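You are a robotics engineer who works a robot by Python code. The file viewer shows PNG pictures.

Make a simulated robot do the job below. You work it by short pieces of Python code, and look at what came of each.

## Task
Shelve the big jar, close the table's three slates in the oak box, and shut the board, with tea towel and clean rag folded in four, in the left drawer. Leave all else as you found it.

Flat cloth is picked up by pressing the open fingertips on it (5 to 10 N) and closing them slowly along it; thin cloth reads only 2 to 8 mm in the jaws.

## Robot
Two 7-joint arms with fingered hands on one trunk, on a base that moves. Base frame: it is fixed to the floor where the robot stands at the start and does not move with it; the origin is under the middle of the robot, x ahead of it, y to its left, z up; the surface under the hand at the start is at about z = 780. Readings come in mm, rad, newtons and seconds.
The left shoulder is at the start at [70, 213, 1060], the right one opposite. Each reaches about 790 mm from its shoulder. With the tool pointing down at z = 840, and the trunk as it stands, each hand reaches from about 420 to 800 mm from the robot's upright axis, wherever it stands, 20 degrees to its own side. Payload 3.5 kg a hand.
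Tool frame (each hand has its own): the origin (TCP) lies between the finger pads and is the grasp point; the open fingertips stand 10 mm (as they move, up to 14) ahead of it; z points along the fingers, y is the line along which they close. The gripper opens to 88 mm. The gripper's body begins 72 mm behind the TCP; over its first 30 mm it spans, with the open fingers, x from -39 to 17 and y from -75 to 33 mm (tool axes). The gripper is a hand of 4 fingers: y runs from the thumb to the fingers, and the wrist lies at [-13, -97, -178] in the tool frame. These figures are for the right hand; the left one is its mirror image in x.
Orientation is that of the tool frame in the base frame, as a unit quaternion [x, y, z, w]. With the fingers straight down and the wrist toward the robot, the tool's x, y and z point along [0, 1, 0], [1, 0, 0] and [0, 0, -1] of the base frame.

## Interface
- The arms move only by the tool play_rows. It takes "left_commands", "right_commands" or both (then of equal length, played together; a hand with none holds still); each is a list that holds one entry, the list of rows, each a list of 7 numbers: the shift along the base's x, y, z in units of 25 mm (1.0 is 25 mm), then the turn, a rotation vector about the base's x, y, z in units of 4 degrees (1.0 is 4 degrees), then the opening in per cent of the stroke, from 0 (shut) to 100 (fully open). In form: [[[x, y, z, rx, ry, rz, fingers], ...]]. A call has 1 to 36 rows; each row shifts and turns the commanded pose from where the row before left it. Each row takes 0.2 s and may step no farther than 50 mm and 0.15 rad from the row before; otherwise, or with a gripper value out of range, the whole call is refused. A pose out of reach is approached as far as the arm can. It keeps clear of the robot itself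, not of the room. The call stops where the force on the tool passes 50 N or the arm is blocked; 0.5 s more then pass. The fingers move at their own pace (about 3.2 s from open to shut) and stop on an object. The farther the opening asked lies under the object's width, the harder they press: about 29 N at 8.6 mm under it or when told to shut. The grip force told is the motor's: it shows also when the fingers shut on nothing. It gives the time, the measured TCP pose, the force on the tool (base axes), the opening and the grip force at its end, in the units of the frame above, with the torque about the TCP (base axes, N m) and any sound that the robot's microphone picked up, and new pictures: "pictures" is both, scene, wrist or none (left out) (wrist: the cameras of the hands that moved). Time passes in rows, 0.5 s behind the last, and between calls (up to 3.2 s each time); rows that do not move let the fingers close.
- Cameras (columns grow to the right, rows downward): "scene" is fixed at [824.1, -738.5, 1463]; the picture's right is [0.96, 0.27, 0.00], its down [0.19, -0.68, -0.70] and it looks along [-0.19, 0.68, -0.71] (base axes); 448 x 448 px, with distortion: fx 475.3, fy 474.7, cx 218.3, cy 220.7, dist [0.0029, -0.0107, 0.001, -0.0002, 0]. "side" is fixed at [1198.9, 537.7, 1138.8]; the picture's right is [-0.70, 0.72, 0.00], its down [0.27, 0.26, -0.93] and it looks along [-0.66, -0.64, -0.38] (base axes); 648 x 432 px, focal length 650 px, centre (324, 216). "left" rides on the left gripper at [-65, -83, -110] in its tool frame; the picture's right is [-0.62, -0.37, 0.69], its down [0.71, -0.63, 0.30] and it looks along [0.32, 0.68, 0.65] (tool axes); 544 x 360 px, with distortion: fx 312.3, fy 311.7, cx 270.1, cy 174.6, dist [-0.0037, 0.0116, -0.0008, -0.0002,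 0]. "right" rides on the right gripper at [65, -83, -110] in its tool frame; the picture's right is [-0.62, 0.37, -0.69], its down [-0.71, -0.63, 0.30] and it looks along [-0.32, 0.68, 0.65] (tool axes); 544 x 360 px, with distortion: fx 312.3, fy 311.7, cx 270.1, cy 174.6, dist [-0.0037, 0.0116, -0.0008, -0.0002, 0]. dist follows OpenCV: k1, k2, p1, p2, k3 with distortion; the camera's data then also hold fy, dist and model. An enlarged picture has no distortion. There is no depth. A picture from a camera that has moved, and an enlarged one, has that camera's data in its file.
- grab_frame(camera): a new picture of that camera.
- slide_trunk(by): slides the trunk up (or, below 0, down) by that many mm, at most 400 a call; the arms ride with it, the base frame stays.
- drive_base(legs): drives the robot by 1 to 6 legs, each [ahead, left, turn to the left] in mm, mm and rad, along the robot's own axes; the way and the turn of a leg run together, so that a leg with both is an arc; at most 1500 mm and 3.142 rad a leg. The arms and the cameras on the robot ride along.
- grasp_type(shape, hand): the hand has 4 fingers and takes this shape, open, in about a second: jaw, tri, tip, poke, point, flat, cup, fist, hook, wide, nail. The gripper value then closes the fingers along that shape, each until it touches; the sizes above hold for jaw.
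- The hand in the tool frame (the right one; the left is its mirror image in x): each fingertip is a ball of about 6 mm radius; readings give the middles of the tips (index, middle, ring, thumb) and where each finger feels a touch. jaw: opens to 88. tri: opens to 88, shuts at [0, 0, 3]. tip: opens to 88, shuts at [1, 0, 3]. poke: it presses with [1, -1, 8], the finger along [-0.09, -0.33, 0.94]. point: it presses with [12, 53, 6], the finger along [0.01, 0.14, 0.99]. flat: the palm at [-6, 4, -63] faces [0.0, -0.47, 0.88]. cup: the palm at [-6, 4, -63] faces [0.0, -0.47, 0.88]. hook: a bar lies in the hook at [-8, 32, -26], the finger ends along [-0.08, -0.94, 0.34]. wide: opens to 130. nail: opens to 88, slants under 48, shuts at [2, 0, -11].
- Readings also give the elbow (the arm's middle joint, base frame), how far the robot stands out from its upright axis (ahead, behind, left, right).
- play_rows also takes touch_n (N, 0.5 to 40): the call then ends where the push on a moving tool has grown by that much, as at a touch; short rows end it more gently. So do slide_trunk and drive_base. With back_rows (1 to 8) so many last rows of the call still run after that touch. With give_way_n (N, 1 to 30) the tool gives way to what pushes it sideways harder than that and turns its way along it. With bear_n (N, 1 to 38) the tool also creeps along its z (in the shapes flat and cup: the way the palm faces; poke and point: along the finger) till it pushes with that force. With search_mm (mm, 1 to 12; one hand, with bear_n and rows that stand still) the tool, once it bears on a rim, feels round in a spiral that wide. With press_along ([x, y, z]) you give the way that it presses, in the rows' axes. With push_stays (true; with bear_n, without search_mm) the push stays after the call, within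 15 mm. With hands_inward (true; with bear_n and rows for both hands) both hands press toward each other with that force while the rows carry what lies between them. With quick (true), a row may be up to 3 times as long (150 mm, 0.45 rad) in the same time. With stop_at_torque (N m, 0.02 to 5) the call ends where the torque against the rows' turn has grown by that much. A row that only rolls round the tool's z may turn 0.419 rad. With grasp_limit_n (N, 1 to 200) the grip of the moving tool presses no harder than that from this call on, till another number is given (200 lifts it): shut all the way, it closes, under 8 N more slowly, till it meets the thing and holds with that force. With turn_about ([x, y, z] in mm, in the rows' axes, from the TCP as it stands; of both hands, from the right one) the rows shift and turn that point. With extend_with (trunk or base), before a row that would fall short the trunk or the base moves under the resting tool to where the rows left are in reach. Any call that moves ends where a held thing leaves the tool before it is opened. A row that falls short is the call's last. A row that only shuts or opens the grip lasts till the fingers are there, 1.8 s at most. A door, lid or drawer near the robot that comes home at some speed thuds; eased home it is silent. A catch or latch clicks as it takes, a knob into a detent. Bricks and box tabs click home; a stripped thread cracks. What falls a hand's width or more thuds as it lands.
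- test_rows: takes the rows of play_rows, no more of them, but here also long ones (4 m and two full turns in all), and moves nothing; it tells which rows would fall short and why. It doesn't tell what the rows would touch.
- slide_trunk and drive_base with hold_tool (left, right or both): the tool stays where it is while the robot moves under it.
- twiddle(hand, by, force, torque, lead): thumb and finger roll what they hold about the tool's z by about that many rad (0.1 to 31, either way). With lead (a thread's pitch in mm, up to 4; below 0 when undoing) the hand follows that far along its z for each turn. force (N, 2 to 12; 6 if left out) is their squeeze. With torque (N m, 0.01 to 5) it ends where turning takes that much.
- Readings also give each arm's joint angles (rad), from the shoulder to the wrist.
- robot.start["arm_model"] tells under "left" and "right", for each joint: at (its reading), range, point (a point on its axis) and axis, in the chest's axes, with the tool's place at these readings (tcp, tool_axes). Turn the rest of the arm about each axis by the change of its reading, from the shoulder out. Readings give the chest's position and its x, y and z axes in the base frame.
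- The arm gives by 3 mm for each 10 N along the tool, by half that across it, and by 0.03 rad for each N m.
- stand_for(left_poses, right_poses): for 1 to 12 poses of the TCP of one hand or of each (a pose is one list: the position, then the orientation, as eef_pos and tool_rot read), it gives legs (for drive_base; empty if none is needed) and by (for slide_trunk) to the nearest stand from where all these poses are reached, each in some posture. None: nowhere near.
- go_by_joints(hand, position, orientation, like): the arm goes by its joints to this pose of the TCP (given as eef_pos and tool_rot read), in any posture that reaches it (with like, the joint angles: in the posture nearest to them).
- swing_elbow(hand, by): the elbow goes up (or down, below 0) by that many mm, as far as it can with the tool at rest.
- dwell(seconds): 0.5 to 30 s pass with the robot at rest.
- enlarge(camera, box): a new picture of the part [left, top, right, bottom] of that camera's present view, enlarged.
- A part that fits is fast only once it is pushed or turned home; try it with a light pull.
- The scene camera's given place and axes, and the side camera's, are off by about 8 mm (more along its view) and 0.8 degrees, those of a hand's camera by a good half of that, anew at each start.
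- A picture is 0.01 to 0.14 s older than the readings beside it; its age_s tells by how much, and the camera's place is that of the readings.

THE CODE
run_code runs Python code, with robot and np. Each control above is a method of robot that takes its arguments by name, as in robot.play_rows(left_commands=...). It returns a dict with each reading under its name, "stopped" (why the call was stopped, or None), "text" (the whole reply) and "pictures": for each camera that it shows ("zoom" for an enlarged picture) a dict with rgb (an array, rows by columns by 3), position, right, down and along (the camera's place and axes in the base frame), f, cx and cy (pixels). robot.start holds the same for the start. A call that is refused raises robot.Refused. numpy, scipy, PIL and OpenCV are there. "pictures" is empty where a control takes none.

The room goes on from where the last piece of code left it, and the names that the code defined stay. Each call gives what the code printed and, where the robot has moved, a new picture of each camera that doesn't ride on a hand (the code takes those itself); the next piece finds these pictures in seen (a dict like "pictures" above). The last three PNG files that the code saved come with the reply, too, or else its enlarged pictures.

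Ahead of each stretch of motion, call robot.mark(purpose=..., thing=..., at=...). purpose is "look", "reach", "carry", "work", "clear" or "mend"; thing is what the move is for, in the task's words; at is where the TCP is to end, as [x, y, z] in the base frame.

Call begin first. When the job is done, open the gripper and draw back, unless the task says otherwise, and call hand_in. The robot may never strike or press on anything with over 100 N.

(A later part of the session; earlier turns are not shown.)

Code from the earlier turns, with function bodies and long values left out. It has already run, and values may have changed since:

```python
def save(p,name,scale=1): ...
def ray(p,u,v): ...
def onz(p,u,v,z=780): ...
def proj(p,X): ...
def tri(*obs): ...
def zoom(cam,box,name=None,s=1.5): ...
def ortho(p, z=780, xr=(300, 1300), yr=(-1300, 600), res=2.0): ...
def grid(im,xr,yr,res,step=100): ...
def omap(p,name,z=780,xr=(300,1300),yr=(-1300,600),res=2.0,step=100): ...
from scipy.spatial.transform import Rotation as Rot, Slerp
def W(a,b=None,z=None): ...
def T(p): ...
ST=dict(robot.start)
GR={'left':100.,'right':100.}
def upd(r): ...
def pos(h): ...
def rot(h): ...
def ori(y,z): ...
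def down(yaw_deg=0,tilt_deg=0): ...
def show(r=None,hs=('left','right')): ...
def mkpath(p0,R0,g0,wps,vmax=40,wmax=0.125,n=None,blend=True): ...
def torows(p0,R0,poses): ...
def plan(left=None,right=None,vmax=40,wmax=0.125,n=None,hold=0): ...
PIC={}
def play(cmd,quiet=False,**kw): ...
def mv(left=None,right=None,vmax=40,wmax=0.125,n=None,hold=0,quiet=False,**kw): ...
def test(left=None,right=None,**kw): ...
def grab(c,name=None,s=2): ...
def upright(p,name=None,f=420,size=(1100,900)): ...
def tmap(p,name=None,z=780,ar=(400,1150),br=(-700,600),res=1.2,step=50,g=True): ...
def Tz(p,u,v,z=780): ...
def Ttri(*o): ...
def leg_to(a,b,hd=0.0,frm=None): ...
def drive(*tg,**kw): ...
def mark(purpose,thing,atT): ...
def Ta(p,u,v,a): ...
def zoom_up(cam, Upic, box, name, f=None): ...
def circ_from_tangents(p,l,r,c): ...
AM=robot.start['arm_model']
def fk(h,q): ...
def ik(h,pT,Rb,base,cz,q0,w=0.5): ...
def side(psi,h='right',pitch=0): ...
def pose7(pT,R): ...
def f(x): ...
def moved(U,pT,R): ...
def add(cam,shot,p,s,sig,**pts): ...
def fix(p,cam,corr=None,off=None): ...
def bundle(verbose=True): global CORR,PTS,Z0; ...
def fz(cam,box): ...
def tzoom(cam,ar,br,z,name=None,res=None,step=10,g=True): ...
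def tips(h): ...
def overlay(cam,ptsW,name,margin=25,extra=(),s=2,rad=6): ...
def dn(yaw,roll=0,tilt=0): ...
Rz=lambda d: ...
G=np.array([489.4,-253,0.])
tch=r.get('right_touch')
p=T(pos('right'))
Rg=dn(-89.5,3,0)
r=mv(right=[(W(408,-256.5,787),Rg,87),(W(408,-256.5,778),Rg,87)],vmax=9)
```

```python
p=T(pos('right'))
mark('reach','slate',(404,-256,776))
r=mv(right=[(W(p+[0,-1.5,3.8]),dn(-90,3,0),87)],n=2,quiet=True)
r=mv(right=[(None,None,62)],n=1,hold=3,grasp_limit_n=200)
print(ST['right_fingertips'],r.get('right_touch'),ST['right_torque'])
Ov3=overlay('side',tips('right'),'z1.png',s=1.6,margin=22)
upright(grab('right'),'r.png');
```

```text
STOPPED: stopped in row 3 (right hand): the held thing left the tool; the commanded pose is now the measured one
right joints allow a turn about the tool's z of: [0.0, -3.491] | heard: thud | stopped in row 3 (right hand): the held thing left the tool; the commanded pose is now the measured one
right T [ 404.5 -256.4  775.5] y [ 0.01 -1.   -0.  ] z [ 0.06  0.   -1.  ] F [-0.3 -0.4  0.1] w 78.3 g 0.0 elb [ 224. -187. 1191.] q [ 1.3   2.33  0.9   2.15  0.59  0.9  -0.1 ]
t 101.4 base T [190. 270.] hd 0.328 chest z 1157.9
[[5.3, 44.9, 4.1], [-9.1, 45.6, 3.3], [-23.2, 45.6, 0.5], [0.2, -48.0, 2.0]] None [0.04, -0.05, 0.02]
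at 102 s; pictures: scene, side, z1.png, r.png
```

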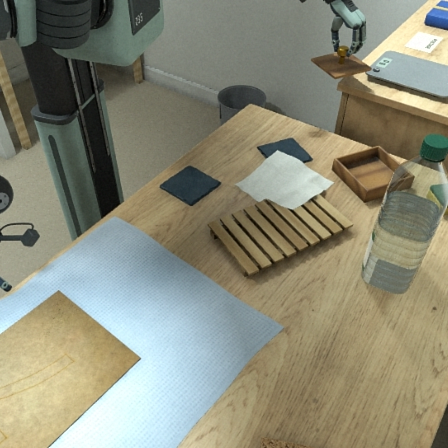

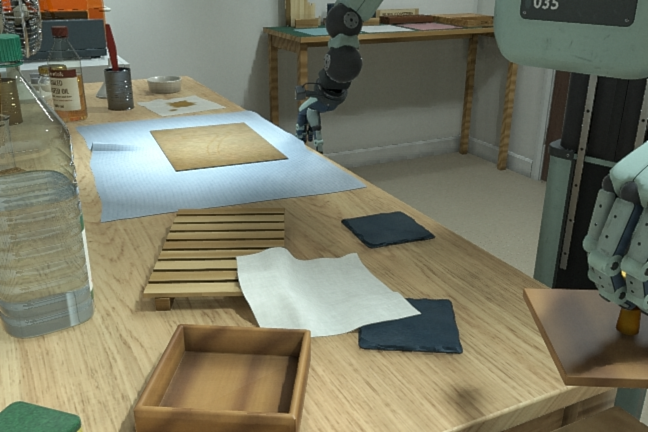

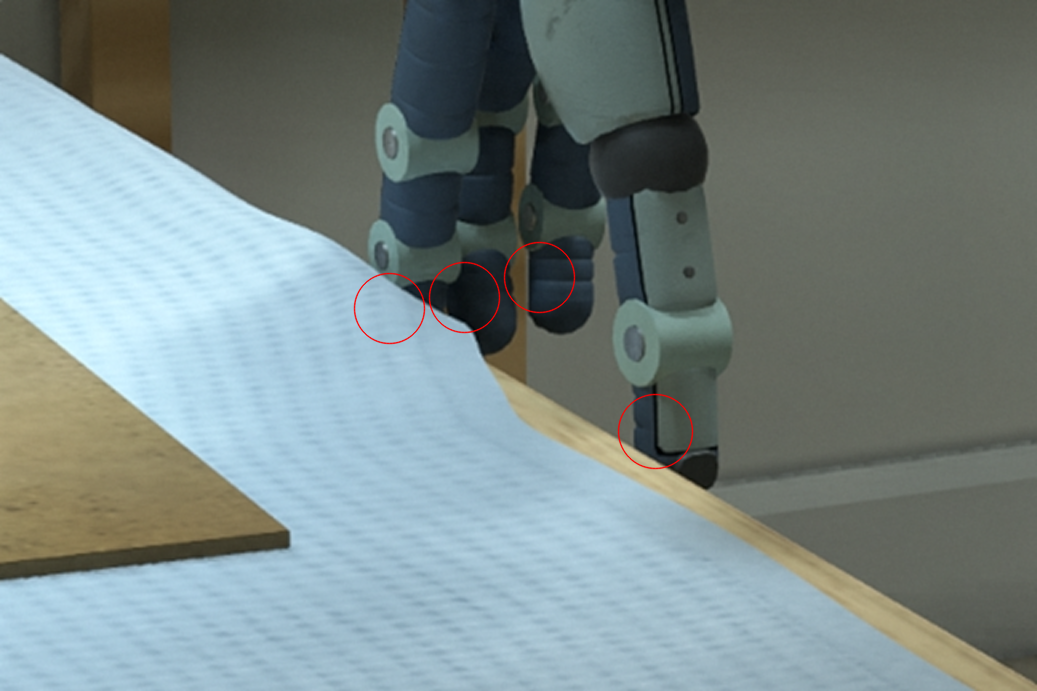

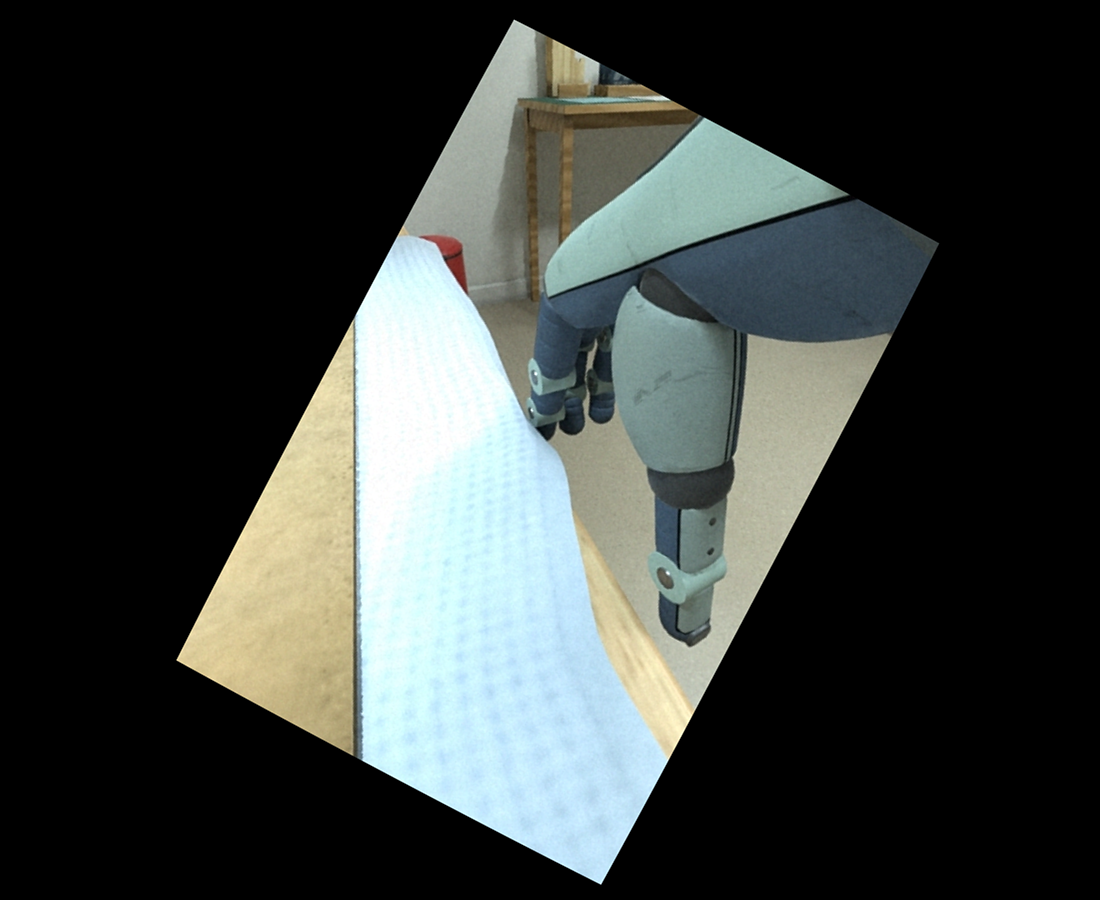

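```python
CMD={}
FZ={'left':np.array([0,0,-1.0]),'right':np.zeros(3)}
def est_cmd(h):
    F=np.array(ST[h+'_contact_force'],float); z=rot(h).as_matrix()[:,2]
    if np.linalg.norm(F)<2.5: F=F*0
    return pos(h)-(0.15*F+0.15*z*(F@z)),rot(h)
def cmd(h):
    if h not in CMD: CMD[h]=est_cmd(h)
    return CMD[h]
def cT(h): return T(cmd(h)[0])
def plan(left=None,right=None,vmax=40,wmax=0.125,n=None,hold=0):
    W_={'left':left,'right':right}; hs=[h for h in W_ if W_[h] is not None]
    if n is None: n=max(len(mkpath(*cmd(h),GR[h],W_[h],vmax,wmax)) for h in hs)
    out={}
    for h in hs:
        ps=mkpath(*cmd(h),GR[h],W_[h],vmax,wmax,n); ps+=[ps[-1]]*hold
        out[h+'_commands']=[torows(*cmd(h),ps)]
    return out
def play(c_,quiet=False,**kw):
    n=len(next(iter(c_.values()))[0]); r=None
    for i in range(0,n,36):
        c={k:[v[0][i:i+36]] for k,v in c_.items()}
        for k in c: cmd(k.split('_')[0])
        r=robot.play_rows(**c,**kw); upd(r)
        for k,v in c.items():
            h=k.split('_')[0]; GR[h]=v[0][-1][6]; p,R=CMD[h]
            for row in v[0]: p=p+np.array(row[:3])*25; R=Rot.from_rotvec(np.radians(np.array(row[3:6])*4))*R
            CMD[h]=(p,R)
            if r.get('stopped') or any(x in kw for x in('bear_n','give_way_n','extend_with')) or np.linalg.norm(p-est_cmd(h)[0])>5: CMD.pop(h)
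        if r.get('stopped'): break
    PIC.update(r['pictures'])
    if not quiet or r.get('stopped') or 'heard' in r['text']: show(r,[k.split('_')[0] for k in c_])
    return r
_drive=drive
def drive(*a,**k):
    r=_drive(*a,**k); CMD.clear(); return r
def trunk(z,**k):
    r=robot.slide_trunk(by=float(z-ST['chest position'][2]),**k); show(r); CMD.clear(); return r
def shape(h,s):
    r=robot.grasp_type(shape=s,hand=h); show(r,[h]); GR[h]=100.; return r
def camup(h,name=None,**k):
    raw=grab(h); U=upright(fix(raw,h),name,**k); return U
mark('mend','fallen slate',(250,-270,800))
tg=[(W(370,-262,785),None,70),(W(250,-290,790),down(-80,-22),70)]
test(right=tg)
r=mv(right=tg,vmax=30)
U10=camup('right','r.png')
```

```text
6 rows: every row is in reach
right fingertips at the last pose, as now bent (base frame): [[133.0, -400.0, 770.0], [119.0, -398.0, 770.0], [105.0, -396.0, 773.0], [143.0, -315.0, 806.0]]
right joints allow a turn about the tool's z of: [2.269, -4.014]
right T [ 249.4 -290.   790.1] y [ 0.16 -0.91 -0.37] z [-0.06  0.37 -0.93] F [ 0.6 -0.5  1.2] w 92.3 g 0.2 elb [ 248. -174. 1270.] q [ 0.83  2.33  0.6   1.82 -0.1   0.   -0.44]
t 103.9 base T [190. 270.] hd 0.328 chest z 1158.6
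at 104 s; pictures: scene, side, r.png
```

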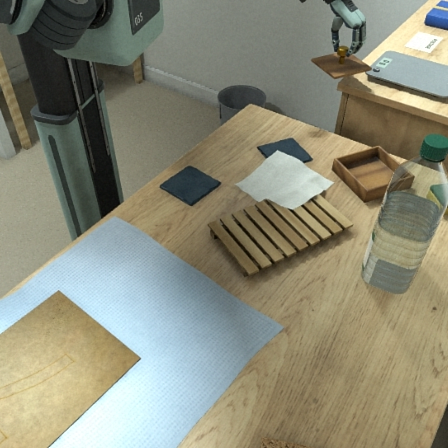

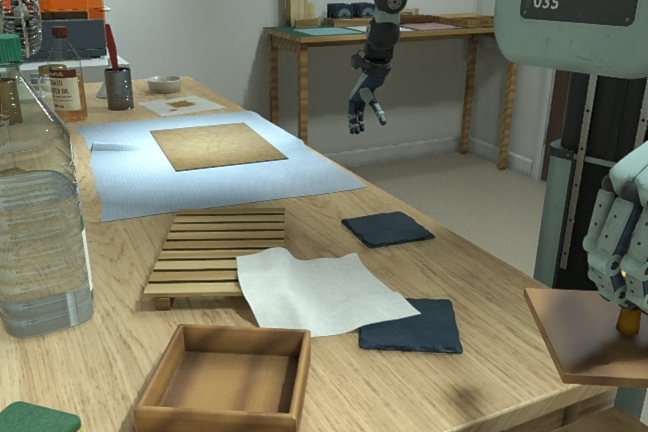

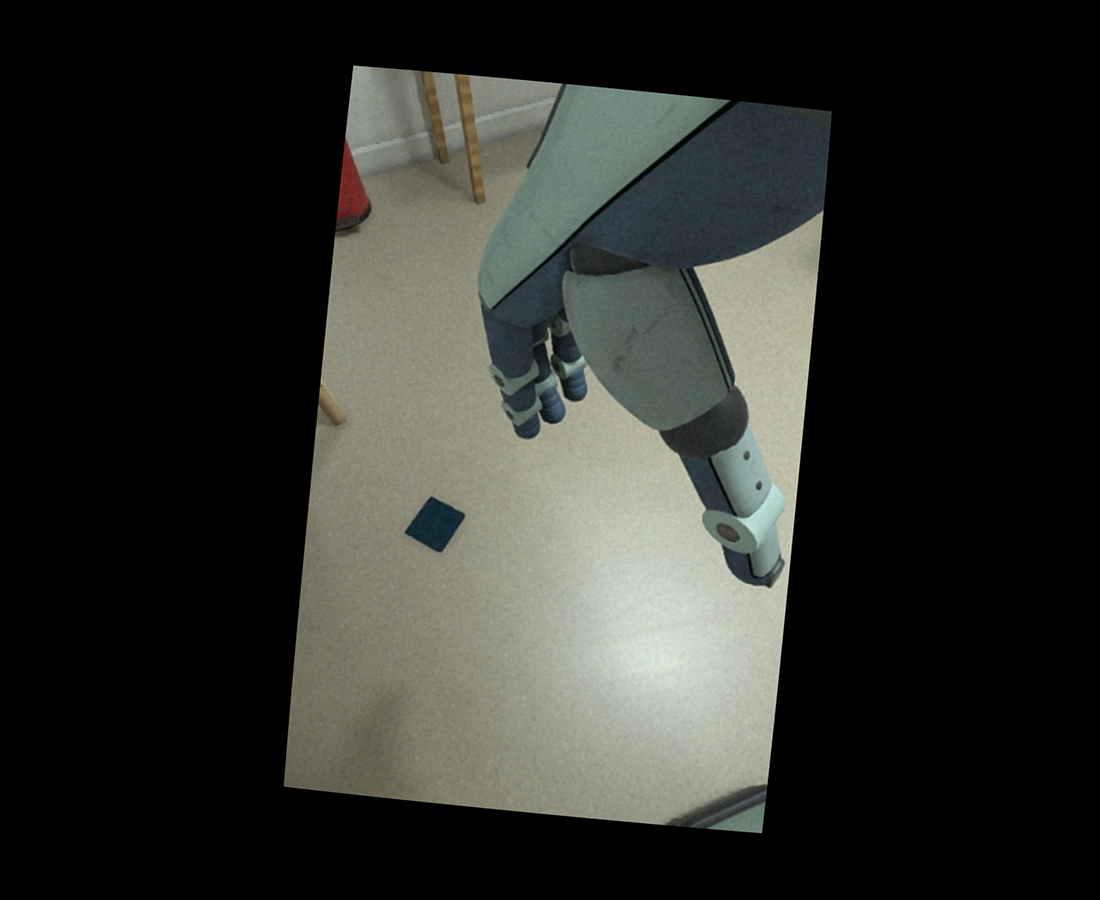

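```python
c=Tz(U10,435,524,4); print(c,'leg',Tz(U10,340,422,0),'base edge',Tz(U10,720,800,150))
p=tzoom('right',(c[0]-90,c[0]+90),(c[1]-90,c[1]+90),4,'o3.png',step=20,g=False)
save(p,'z0.png',2)
```

```text
[ 363.8 -673.     4. ] leg [  475.9 -1067.6     0. ] base edge [156.3 -11.3 150. ]
at 104 s; pictures: o3.png, z0.png
```

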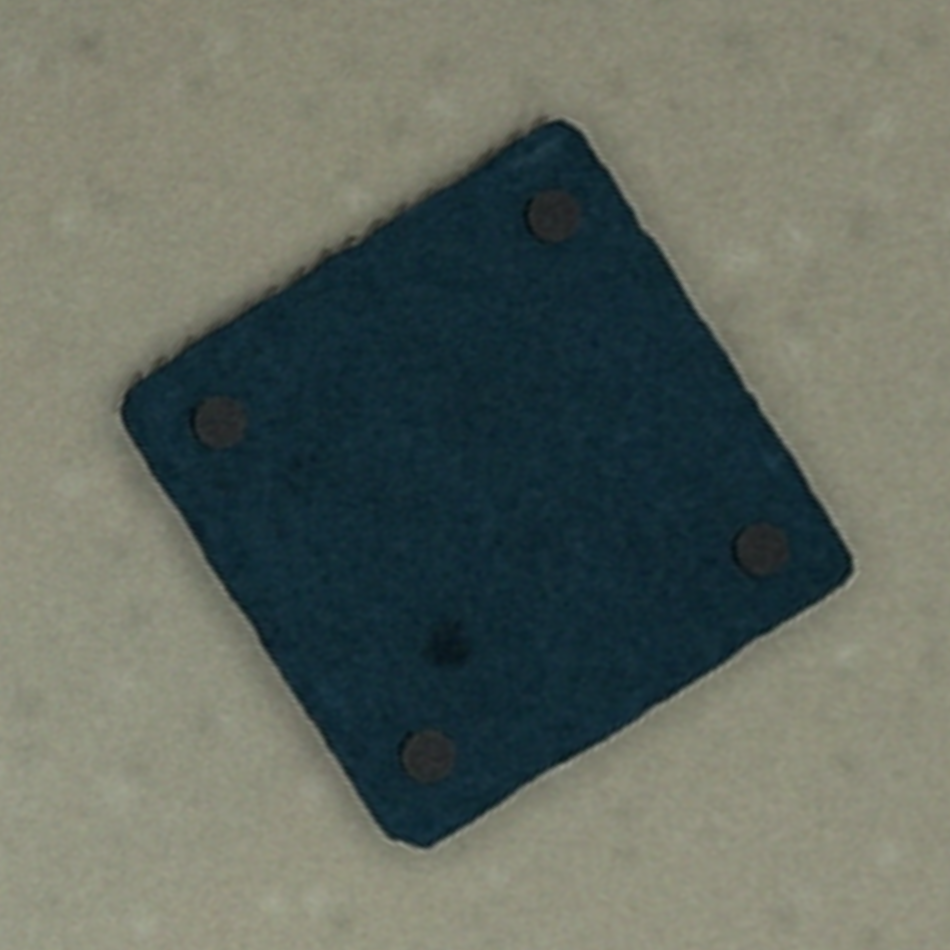

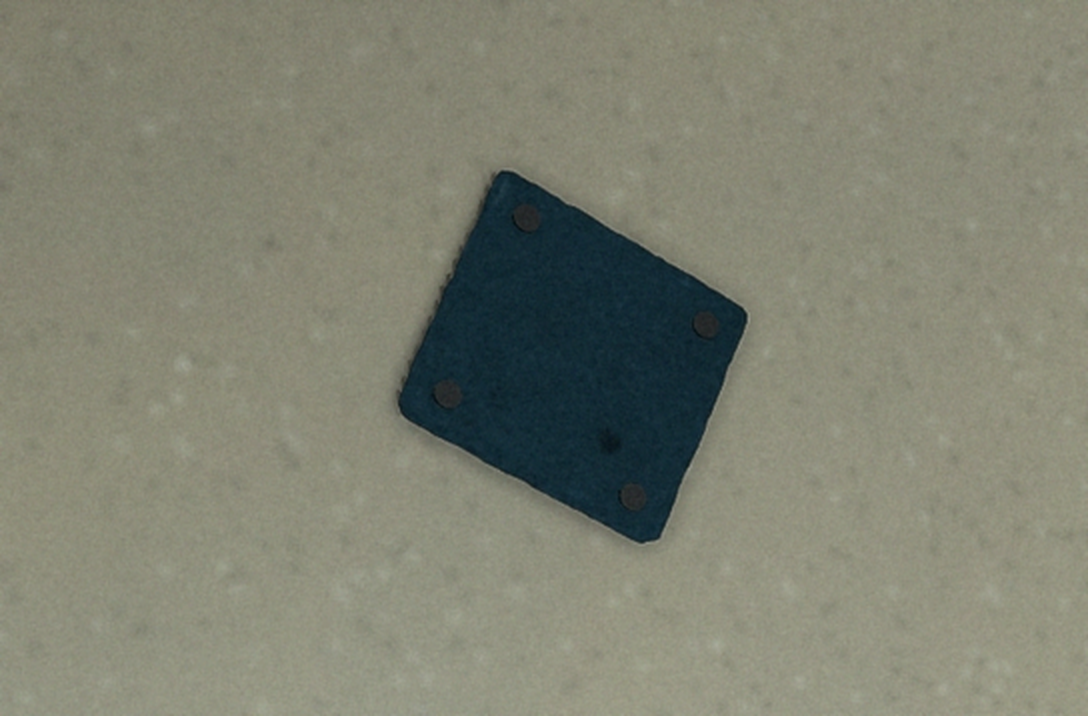

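```python
FLOORC=np.array([361,-674,0.])
def sup(yaw,pitch=0):
    "thumb on top, fingers beneath; tool z at table yaw, pitched down by pitch"
    c,s=np.cos(np.radians(yaw)),np.sin(np.radians(yaw)); t=np.radians(pitch); f=np.array([c,s,0.]); u=np.array([0,0,1.])
    return ori(-u*np.cos(t)-f*np.sin(t), f*np.cos(t)-u*np.sin(t))
def ikm(h,p,R,base,cz,seeds=None,n=14):
    rg=np.array(AM[h]['range']); rs=np.random.RandomState(0); out=[]
    for k in range(n):
        q0=rg[:,0]+(rg[:,1]-rg[:,0])*(0.15+0.7*rs.rand(7)); s=ik(h,p,R,base,cz,q0,w=0.3)
        if s[1]<1: out.append((float(np.min(np.minimum(s[0]-rg[:,0],rg[:,1]-s[0]))),)+s)
    out.sort(key=lambda x:-x[0]); return out[0] if out else None
ql=np.array(ST['left_joint angles']); B=(190,270,0.33)
print('lid->rack',[ik('left',(715,165,845),down(y),B,1160,ql) for y in(-35,-60)])
print('lid->corner',ik('left',(478,518,822),down(25),B,1160,ql))
for B,cz in [((190,270,0.33),1160),((130,150,0.2),1180),((120,120,0.1),1180),((150,100,0.2),1200)]:
    print(B,cz)
    for nm,p,R in [('pinch',(392,330,783),sup(-30)),('pinchA',(392,250,783),sup(-35)),('box',(765,490,820),sup(-30,21))]:
        print('  ',nm,ikm('left',p,R,B,cz))
```

```text
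lid->rack [(array([ 1.2 , -0.38,  1.8 ,  0.87,  0.86,  0.55, -1.69]), 6.7, array([ 463.,  445., 1071.]), array([ 638.,  237., 1022.])), (array([ 1.41, -0.38,  1.43,  0.8 ,  0.75, -0.07, -1.76]), 13.6, array([ 474.,  448., 1115.]), array([ 666.,  266., 1022.]))]
lid->corner (array([ 1.92, -0.02,  0.59,  2.43,  1.14,  0.86,  0.93]), 0.0, array([ 462.,  563., 1239.]), array([ 385.,  489., 1000.]))
(190, 270, 0.33) 1160
   pinch (0.2632699999999999, array([ 0.33,  0.64,  0.99,  2.25, -1.16,  0.6 ,  0.02]), 0.0, array([198., 663., 918.]), array([232., 408., 880.]))
   pinchA (0.37326999999999977, array([ 0.16,  0.45,  1.17,  2.14, -1.06,  0.68, -0.12]), 0.0, array([184., 602., 885.]), array([239., 342., 880.]))
   box (0.7714300000000001, array([1.41, 0.37, 1.33, 1.26, 0.68, 0.07, 1.58]), 0.0, array([ 424.,  660., 1108.]), array([645., 545., 974.]))
(130, 150, 0.2) 1180
   pinch (0.32326999999999995, array([ 0.87,  0.93,  0.59,  2.19, -1.04,  0.44,  0.61]), 0.0, array([ 235.,  621., 1042.]), array([232., 408., 880.]))
   pinchA (0.33326999999999973, array([ 0.76,  0.73,  0.72,  2.18, -1.05,  0.59,  0.48]), 0.0, array([258., 580., 997.]), array([239., 342., 880.]))
   box (0.79509, array([ 1.49,  0.42,  0.83,  0.83,  0.29, -0.44,  1.7 ]), 0.0, array([ 404.,  525., 1140.]), array([645., 545., 974.]))
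(120, 120, 0.1) 1180
   pinch (0.33326999999999973, array([ 0.75,  1.15,  0.74,  2.18, -0.95,  0.31,  0.64]), 0.0, array([ 218.,  606., 1065.]), array([232., 408., 880.]))
   pinchA (0.3132699999999997, array([ 0.78,  0.86,  0.65,  2.2 , -1.12,  0.5 ,  0.53]), 0.0, array([ 273.,  562., 1019.]), array([239., 342., 880.]))
   box (0.80509, array([ 1.57,  0.49,  0.41,  0.84, -0.12, -0.49,  2.04]), 0.0, array([ 416.,  494., 1154.]), array([645., 545., 974.]))
(150, 100, 0.2) 1200
   pinch (0.42327000000000004, array([ 0.75,  1.14,  0.74,  2.09, -0.87,  0.22,  0.67]), 0.0, array([ 202.,  592., 1082.]), array([232., 408., 880.]))
   pinchA (0.3932699999999998, array([ 0.77,  0.87,  0.64,  2.12, -1.02,  0.41,  0.56]), 0.0, array([ 254.,  557., 1039.]), array([239., 342., 880.]))
   box (0.72509, array([ 1.48,  0.44,  0.53,  0.76, -0.04, -0.53,  1.91]), 0.0, array([ 416.,  485., 1151.]), array([645., 545., 974.]))
at 104 s; pictures: none, as the robot has not moved
```

```python
mark('carry','lid of the oak box',(715,165,848))
r=drive((140,130,0.2))
r=shape('right','flat'); print(ST['right_fingertips'],ST['left_fingertips'])
tzoom('scene',(580,880),(20,440),801,'o2.png',step=20);
```

```text
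left T [609.9 479.3 950.1] y [ 0.98 -0.21 -0.  ] z [-0.  0. -1.] F [ 0.3 -0.1 -1.1] w 20.9 g 14.8 elb [ 285.  597. 1277.] q [ 2.32  0.88  0.57  1.9   0.51  0.   -1.03]
right T [ 126.5 -435.1  789.7] y [ 0.04 -0.93 -0.38] z [-0.02  0.37 -0.93] F [ 0.4 -0.7  1.7] w 92.3 g 0.0 elb [ 140. -318. 1270.] q [ 0.83  2.33  0.6   1.82 -0.1   0.   -0.44]
t 105.8 base T [138. 128.] hd 0.195 chest z 1158.4
stands out [580.0, 260.0, 510.0, 620.0]
right T [ 127.2 -434.3  790.2] y [ 0.04 -0.93 -0.37] z [-0.02  0.37 -0.93] F [ 0.6 -0.7  1.1] w 0.0 g 0.1 elb [ 141. -318. 1271.] q [ 0.83  2.33  0.6   1.82 -0.1   0.   -0.44]
t 106.7 base T [138. 128.] hd 0.195 chest z 1158.6
[[8.9, 77.1, -15.3], [-9.3, 85.6, -11.6], [-26.7, 80.1, -17.6], [40.0, 43.8, -39.1]] [[-3.6, 17.3, 3.3], [7.8, 15.7, 1.7], [22.5, 13.1, -0.5], [-1.1, -16.5, 3.4]]
at 107 s; pictures: scene, side, o2.png
```

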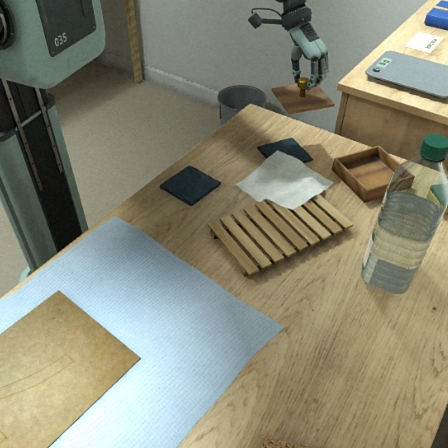

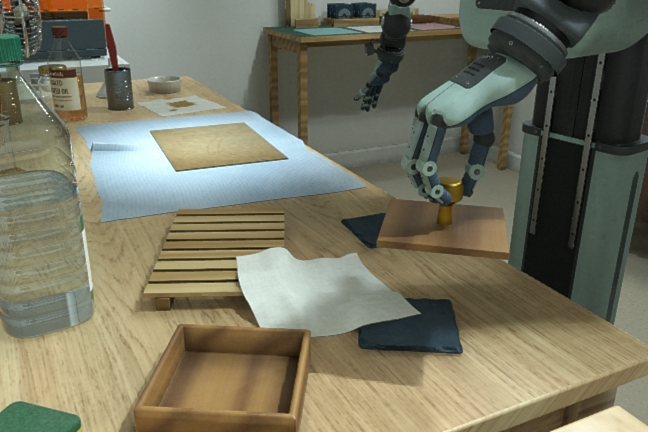

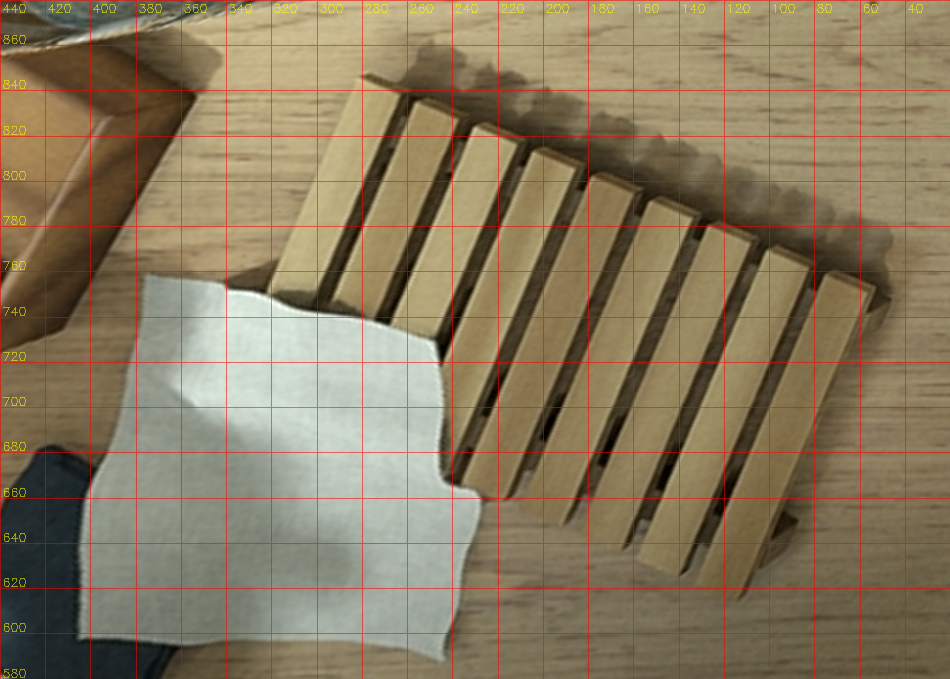

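```python
def at(R,ptT,off):
    "TCP (base frame) that puts the tool-frame point off at table point ptT"
    return W(ptT)-R.apply(off)
PAD=np.array([-3,81.5,-13.5])
RA=down(85,17)
R_=[(W(250,-400,860),down(-45,-8),100),(W(420,-230,880),down(5,5),100),(at(RA,(499,206,830),PAD),RA,100)]
L_=[(W(715,170,900),down(-12),None),(W(720,166,858),down(-12),None)]
t=test(left=L_,right=R_)
```

```text
26 rows: right hand would fall short: row 13, 14, 15, 16, 17, 18, 19, 20, 21, 22 (row 13: joint 4 at its end (1 is at the shoulder); short by 23.0 mm and 0.087 rad; another posture of the arm reaches the last pose; with extend_with the robot looks for a place from which the rows are in reach)
left fingertips at the last pose, as now bent (base frame): [[745.0, -106.0, 855.0], [750.0, -95.0, 856.0], [756.0, -81.0, 858.0], [718.0, -85.0, 855.0]]
right fingertips at the last pose, as now bent (base frame): [[526.0, 22.0, 830.0], [546.0, 22.0, 829.0], [560.0, 9.0, 834.0], [482.0, 1.0, 842.0]]
at 107 s; pictures: scene, side
```

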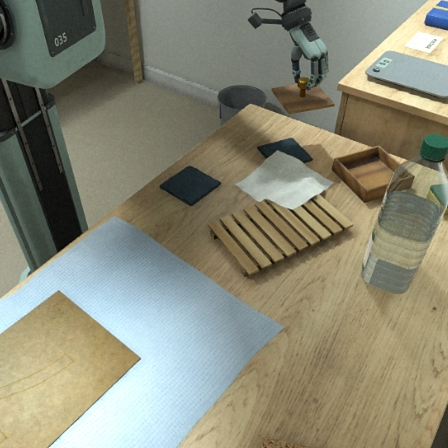

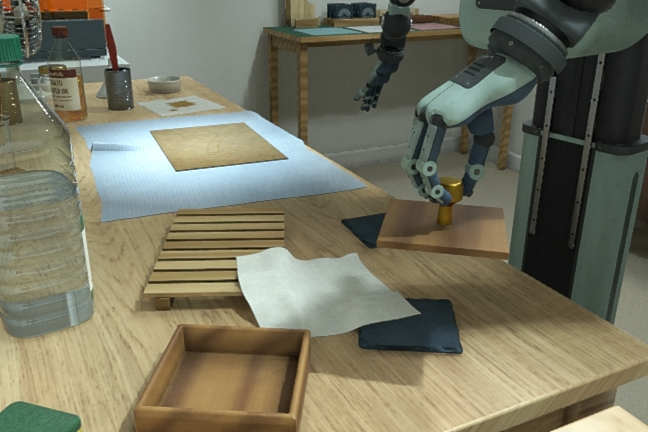

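```python
R_=[(W(290,-470,840),down(-48,-5),100),(W(520,-270,845),down(5,8),100),(W(545,-50,830),down(50,14),100),(at(RA,(499,206,825),PAD),RA,100)]
t=test(left=L_,right=R_)
if 'every row' in t['text']:
    r=mv(left=L_,right=R_)
    r=mv(left=[(W(720,166,836),None,None)],vmax=3,touch_n=2.5)
    Ov3=overlay('side',tips('right')+tips('left'),'z1.png',s=1.6,margin=42)
```

```text
26 rows: every row is in reach
left fingertips at the last pose, as now bent (base frame): [[745.0, -106.0, 855.0], [750.0, -95.0, 856.0], [756.0, -81.0, 858.0], [718.0, -85.0, 855.0]]
right fingertips at the last pose, as now bent (base frame): [[527.0, 23.0, 825.0], [546.0, 23.0, 825.0], [560.0, 9.0, 829.0], [482.0, 1.0, 837.0]]
left joints allow a turn about the tool's z of: [1.396, -0.698] | right joints allow a turn about the tool's z of: [1.047, -1.396]
left T [719.8 164.8 858.1] y [ 0.98 -0.21  0.  ] z [ 0.  0. -1.] F [ 0.   0.2 -1. ] w 21.6 g 15.1 elb [ 460.  353. 1213.] q [ 1.82 -0.11  0.87  1.3   0.61  0.15 -0.48]
right T [489.5 132.8 788.5] y [0.08 0.95 0.29] z [ 0.02  0.29 -0.96] F [ 0.5 -0.8  1.2] w 80.6 g 0.0 elb [ 426. -275. 1039.] q [ 0.81  1.03  1.67  2.14  0.37  0.15 -2.23]
t 112.4 base T [138. 128.] hd 0.195 chest z 1158.7
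STOPPED: stopped in row 8 (left hand): the force on the tool changed by as much as was asked; the commanded pose now lies on the row's line, as far along as the tool got
left joints allow a turn about the tool's z of: [1.396, -0.698] | stopped in row 8 (left hand): the force on the tool changed by as much as was asked; the commanded pose now lies on the row's line, as far along as the tool got
left T [719.9 165.3 842.9] y [ 0.98 -0.21 -0.  ] z [-0.  0. -1.] F [0.4 0.  0.3] w 21.8 g 15.2 elb [ 462.  351. 1202.] q [ 1.79 -0.12  0.85  1.28  0.58  0.17 -0.48]
t 114.5 base T [138. 128.] hd 0.195 chest z 1158.7
at 114 s; pictures: scene, side, z1.png
```

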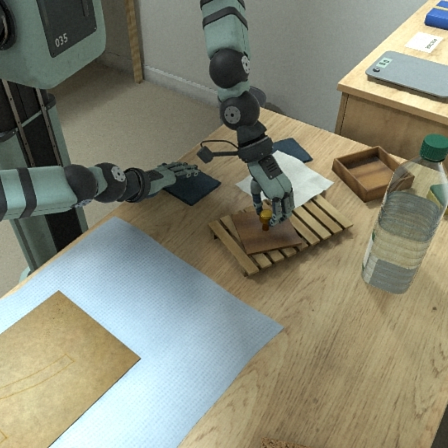

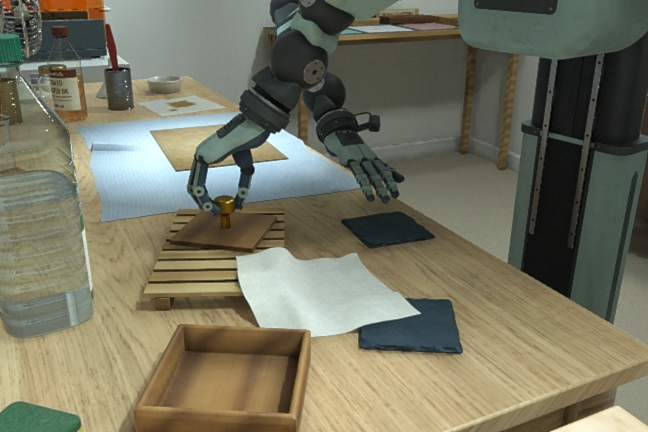

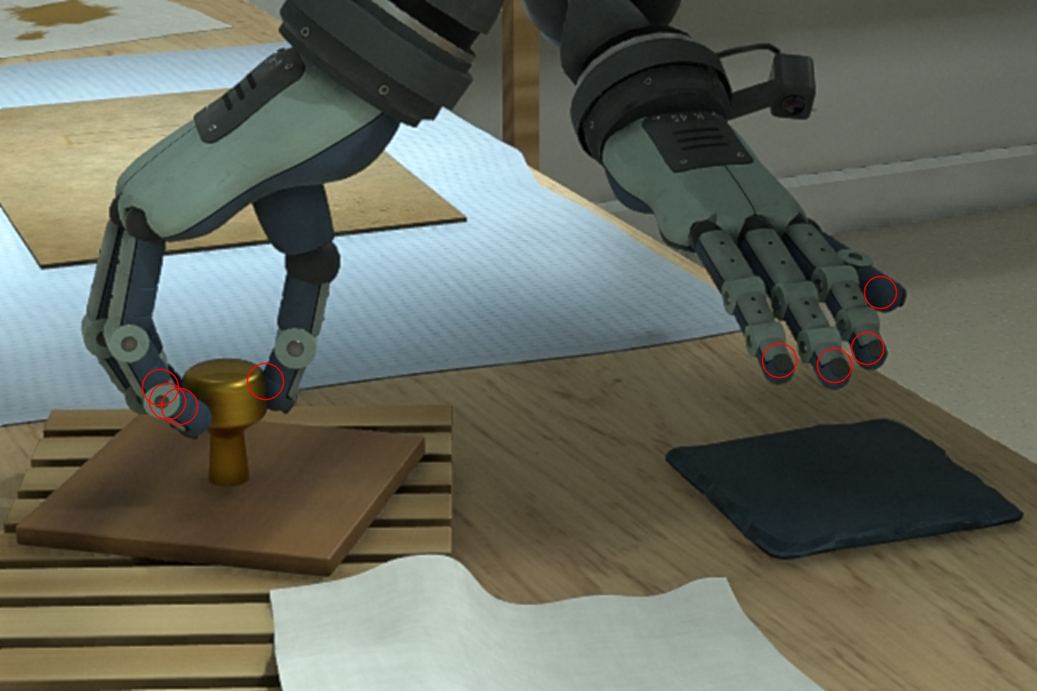

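```python
LIDREST=(pos('left').copy(),rot('left'))
mark('clear','lid of the oak box',(335,320,800))
mv(left=[(None,None,55)],n=1,quiet=True,grasp_limit_n=200)
wt=np.array([0,0.6,0.8])
Rmid=down(-15,8)*Rot.from_rotvec(-wt*np.pi/2)
L_=[(W(715,170,885),down(-12),55),(W(560,340,930),Rmid,50),(W(380,350,880),sup(-30,15),45),(W(335,320,800),sup(-30,3),45)]
R_=[(at(RA,(499,206,798),PAD),RA,100)]
t=test(left=L_,right=R_,wmax=0.135)
if 'every row' in t['text']:
    r=mv(left=L_,right=R_,wmax=0.135)
    camup('left','l.png')
```

```text
27 rows: left hand would fall short: row 17, 18, 19, 20, 21, 22, 23, 24 (row 17: joint 4 at its end (1 is at the shoulder); short by 12.0 mm and 0.087 rad; another posture of the arm reaches the last pose; with extend_with the robot looks for a place from which the rows are in reach)
left fingertips at the last pose, as now bent (base frame): [[429.0, 187.0, 770.0], [418.0, 178.0, 770.0], [406.0, 171.0, 770.0], [427.0, 181.0, 831.0]]
right fingertips at the last pose, as now bent (base frame): [[526.0, 26.0, 806.0], [548.0, 26.0, 805.0], [560.0, 11.0, 805.0], [489.0, 1.0, 813.0]]
at 116 s; pictures: scene, side
```

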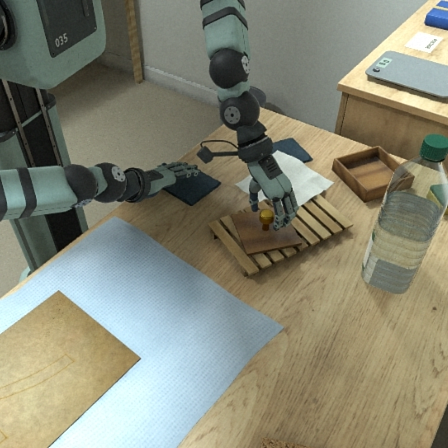

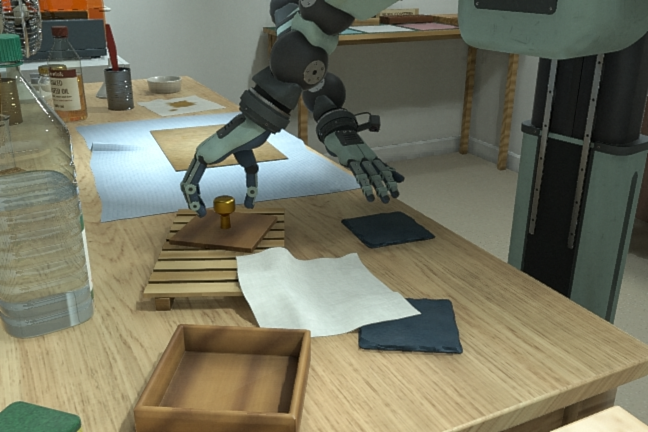

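```python
L_=[(W(715,170,885),down(-12),55),(W(590,390,905),Rmid,50),(W(400,430,848),sup(-38,3),45),(W(340,345,800),sup(-33,0),45)]
t=test(left=L_,right=R_,wmax=0.135)
if 'every row' in t['text']:
    r=mv(left=L_,right=R_,wmax=0.135)
    camup('left','l.png'); print(ST['left_fingertips'],ST['right_fingertips'])
```

```text
27 rows: every row is in reach
left fingertips at the last pose, as now bent (base frame): [[444.0, 207.0, 770.0], [433.0, 198.0, 770.0], [420.0, 192.0, 770.0], [440.0, 204.0, 831.0]]
right fingertips at the last pose, as now bent (base frame): [[526.0, 26.0, 806.0], [548.0, 26.0, 805.0], [560.0, 11.0, 805.0], [489.0, 1.0, 813.0]]
left joints allow a turn about the tool's z of: [2.269, -2.967] | right joints allow a turn about the tool's z of: [1.222, -2.094]
left T [341.1 344.7 800.4] y [-0.01 -0.   -1.  ] z [ 0.84 -0.55 -0.  ] F [ 0.   0.9 -0.1] w 40.6 g 0.0 elb [  -1.  578. 1074.] q [ 1.98  2.07 -0.14  2.38 -0.09  0.13  0.34]
right T [489.  133.7 762.5] y [0.08 0.95 0.29] z [ 0.02  0.29 -0.96] F [ 0.5 -0.7  1. ] w 80.6 g 0.0 elb [ 425. -269. 1028.] q [ 0.78  1.    1.63  2.06  0.32  0.12 -2.3 ]
t 122.5 base T [138. 128.] hd 0.195 chest z 1157.9
[[-5.3, 25.1, 2.7], [9.1, 25.4, 3.3], [22.7, 27.7, 0.3], [0.6, -27.1, 2.8]] [[9.5, 80.8, -20.7], [-8.8, 89.8, -17.0], [-26.5, 82.0, -20.6], [33.3, 47.2, -38.2]]
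at 122 s; pictures: scene, side, l.png
```

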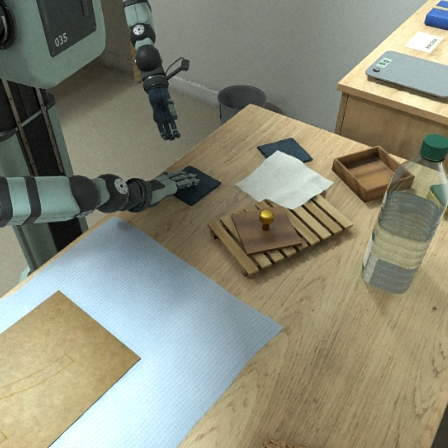

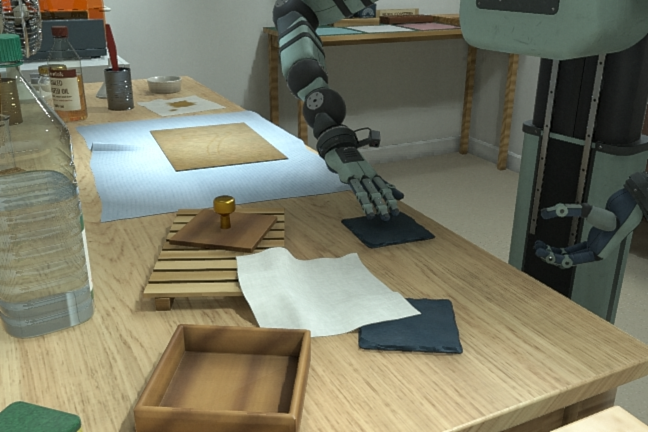

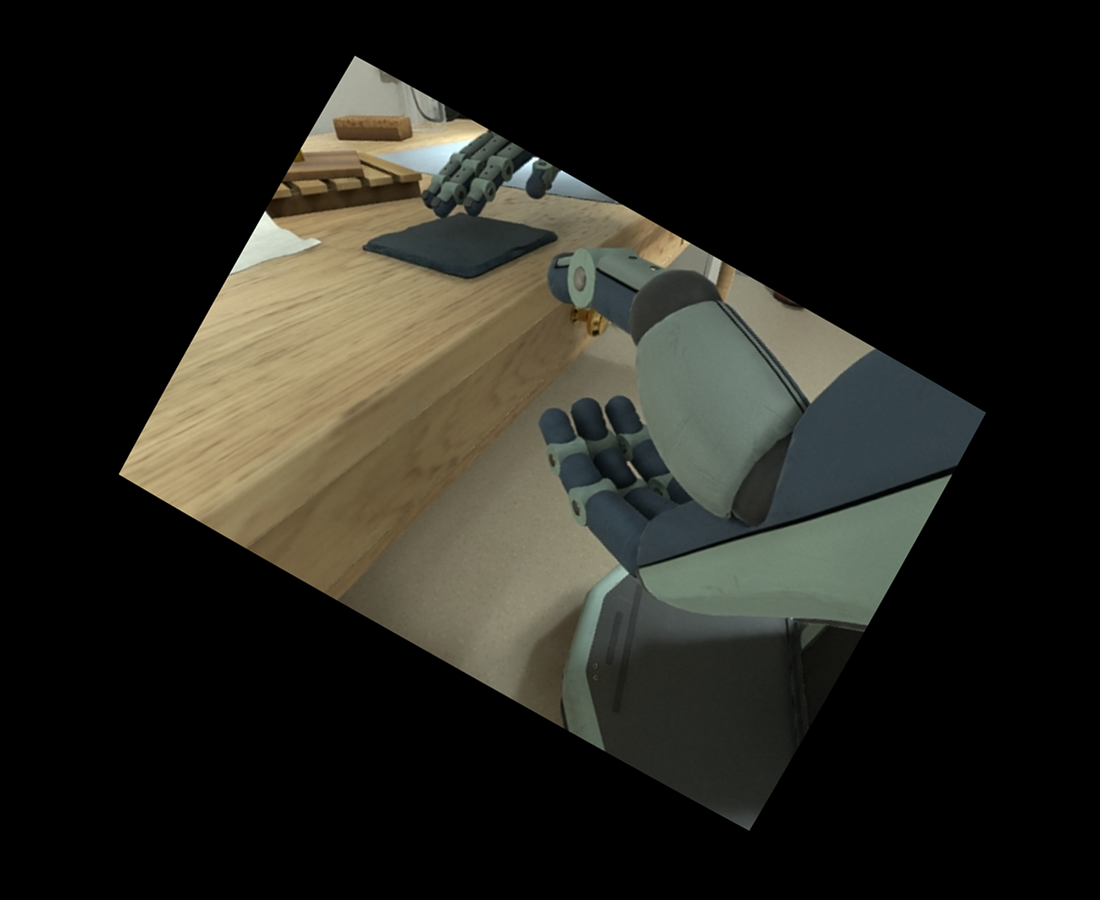

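```python
mark('work','front slate',cT('right')+[-62,84,-13])
p=cT('right')
mv(right=[(W(p+[-4,-3,-11]),None,100)],n=3,quiet=True)
r=mv(right=[(None,None,100)],n=1,hold=3,bear_n=6,press_along=[0,0,-1])
print(r.get('right_touch'))
p=cT('right')
r=mv(right=[(W(p+[-52,80,0]),None,100)],vmax=9,bear_n=6,press_along=[0,0,-1])
print(r.get('right_touch'))
tzoom('scene',(350,550),(190,390),780,'o2.png',step=20);
tzoom('side',(350,550),(190,390),780,'o3.png',step=20);
```

```text
right joints allow a turn about the tool's z of: [1.222, -2.094]
right T [485.7 129.6 747.3] y [0.08 0.95 0.29] z [ 0.02  0.29 -0.96] F [ 0.5 -0.3  3.1] w 80.6 g 0.0 elb [ 421. -270. 1023.] q [ 0.75  0.99  1.61  2.03  0.28  0.1  -2.34]
t 125.3 base T [138. 128.] hd 0.195 chest z 1158.0
[[10.0, 79.3, -16.0], [-8.8, 88.6, -13.1], [-27.2, 81.7, -16.3], None]
right joints allow a turn about the tool's z of: [1.222, -2.094]
right T [433.8 210.3 743.3] y [0.08 0.95 0.3 ] z [ 0.02  0.29 -0.96] F [ 0.9 -1.4  3.1] w 0.0 g 0.0 elb [ 438. -215.  979.] q [ 0.71  0.75  1.54  2.06  0.19  0.38 -2.34]
t 128.2 base T [138. 128.] hd 0.195 chest z 1157.9
[[9.6, 78.1, -13.4], [-8.6, 86.4, -11.1], None, None]
at 128 s; pictures: scene, side, o2.png, o3.png
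```

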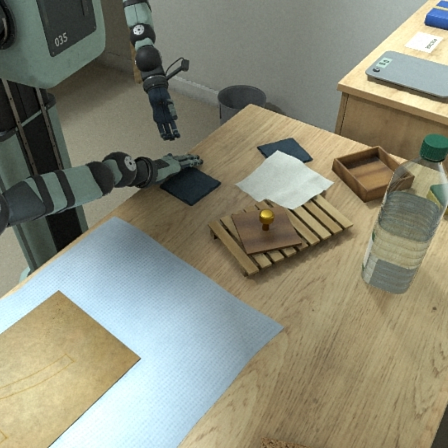

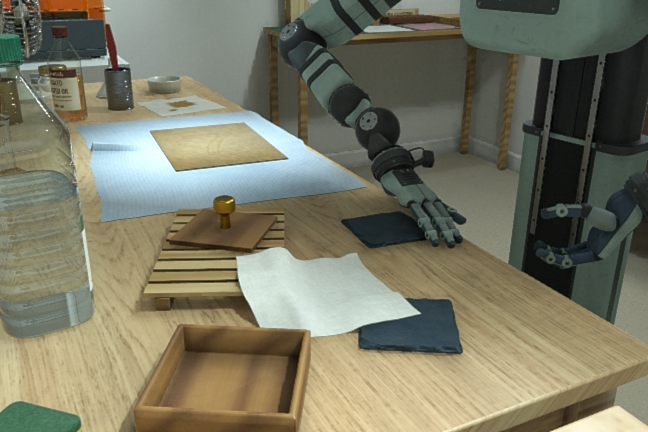

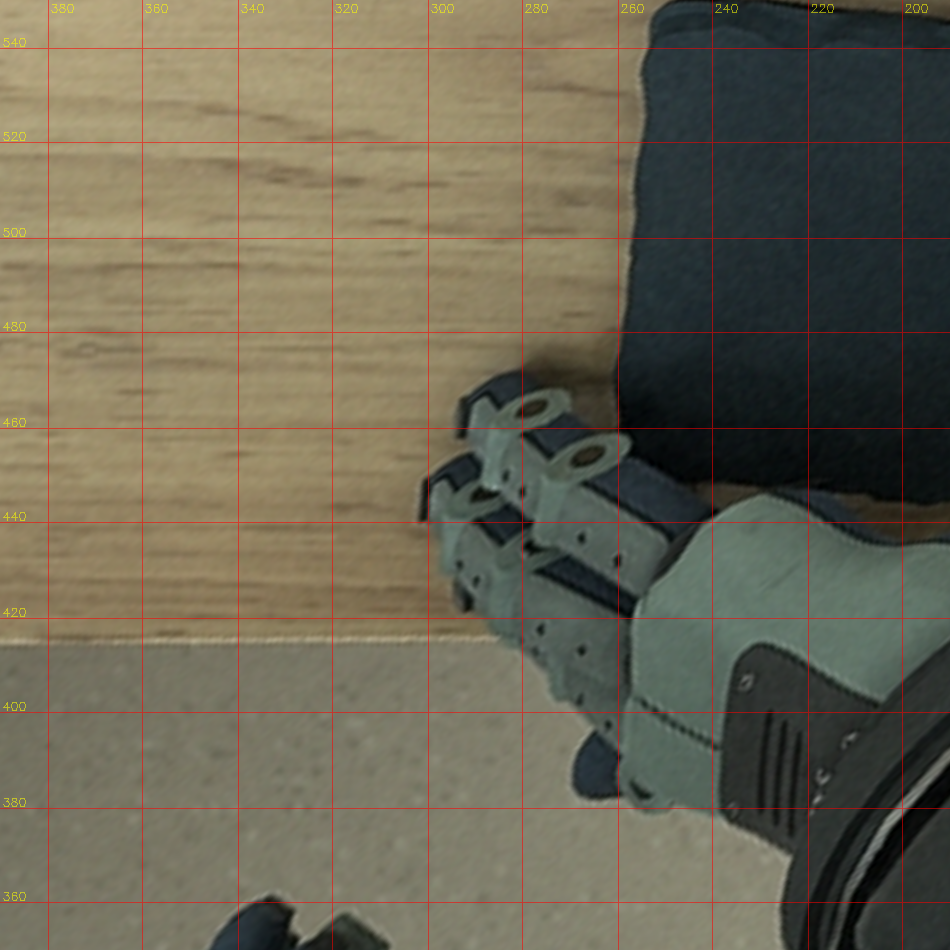

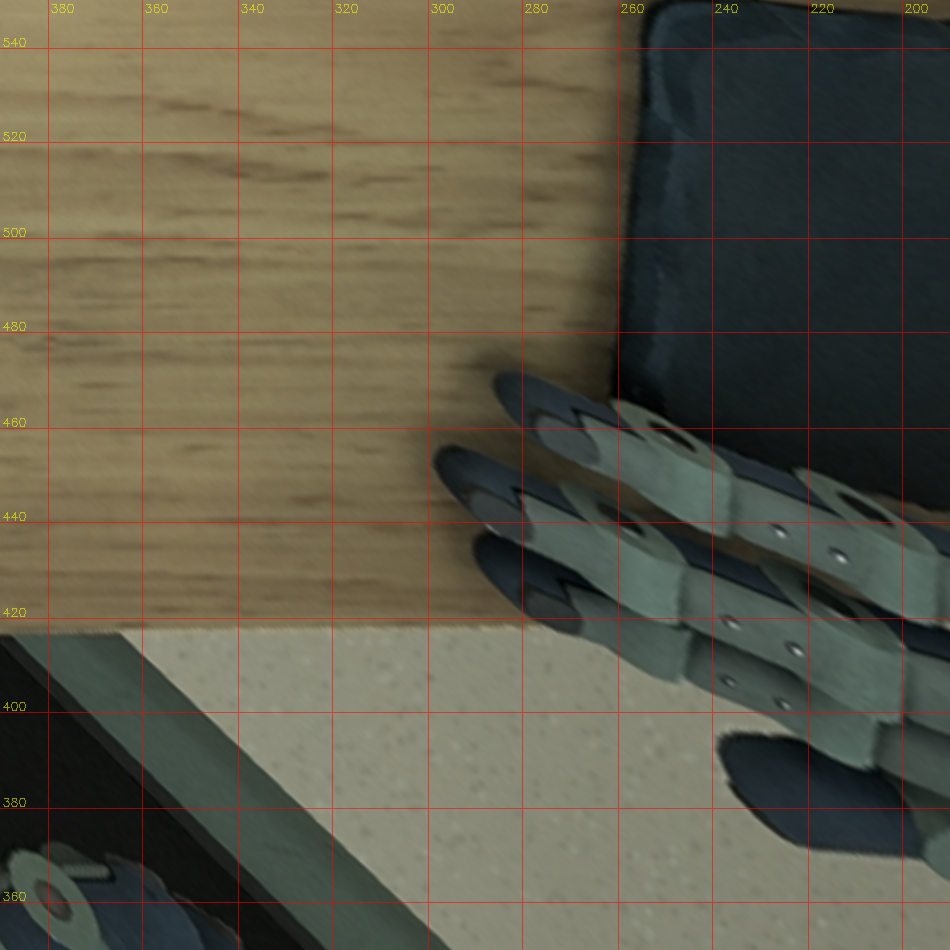

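```python
for b,y in [(206,-15),(215,-25),(225,-30),(235,-20),(224,-40)]:
    d=np.array([np.cos(np.radians(y)),np.sin(np.radians(y)),0])
    c=plan(left=[(W(np.array([395,b,783])-45*d),sup(y),45),(W(395,b,783),sup(y),45)])
    print(b,y,robot.test_rows(**c)['text'].split('\n')[0][:260])
```

```text
206 -15 left hand would fall short: row 6 (row 6: joint 1, 2 at its end (1 is at the shoulder); short by 15.0 mm and 0.0 rad; another posture of the arm reaches the last pose; with extend_with the robot looks for a place from which the rows are in reach)
215 -25 every row is in reach
225 -30 every row is in reach
235 -20 every row is in reach
224 -40 every row is in reach
at 128 s; pictures: scene, side
```

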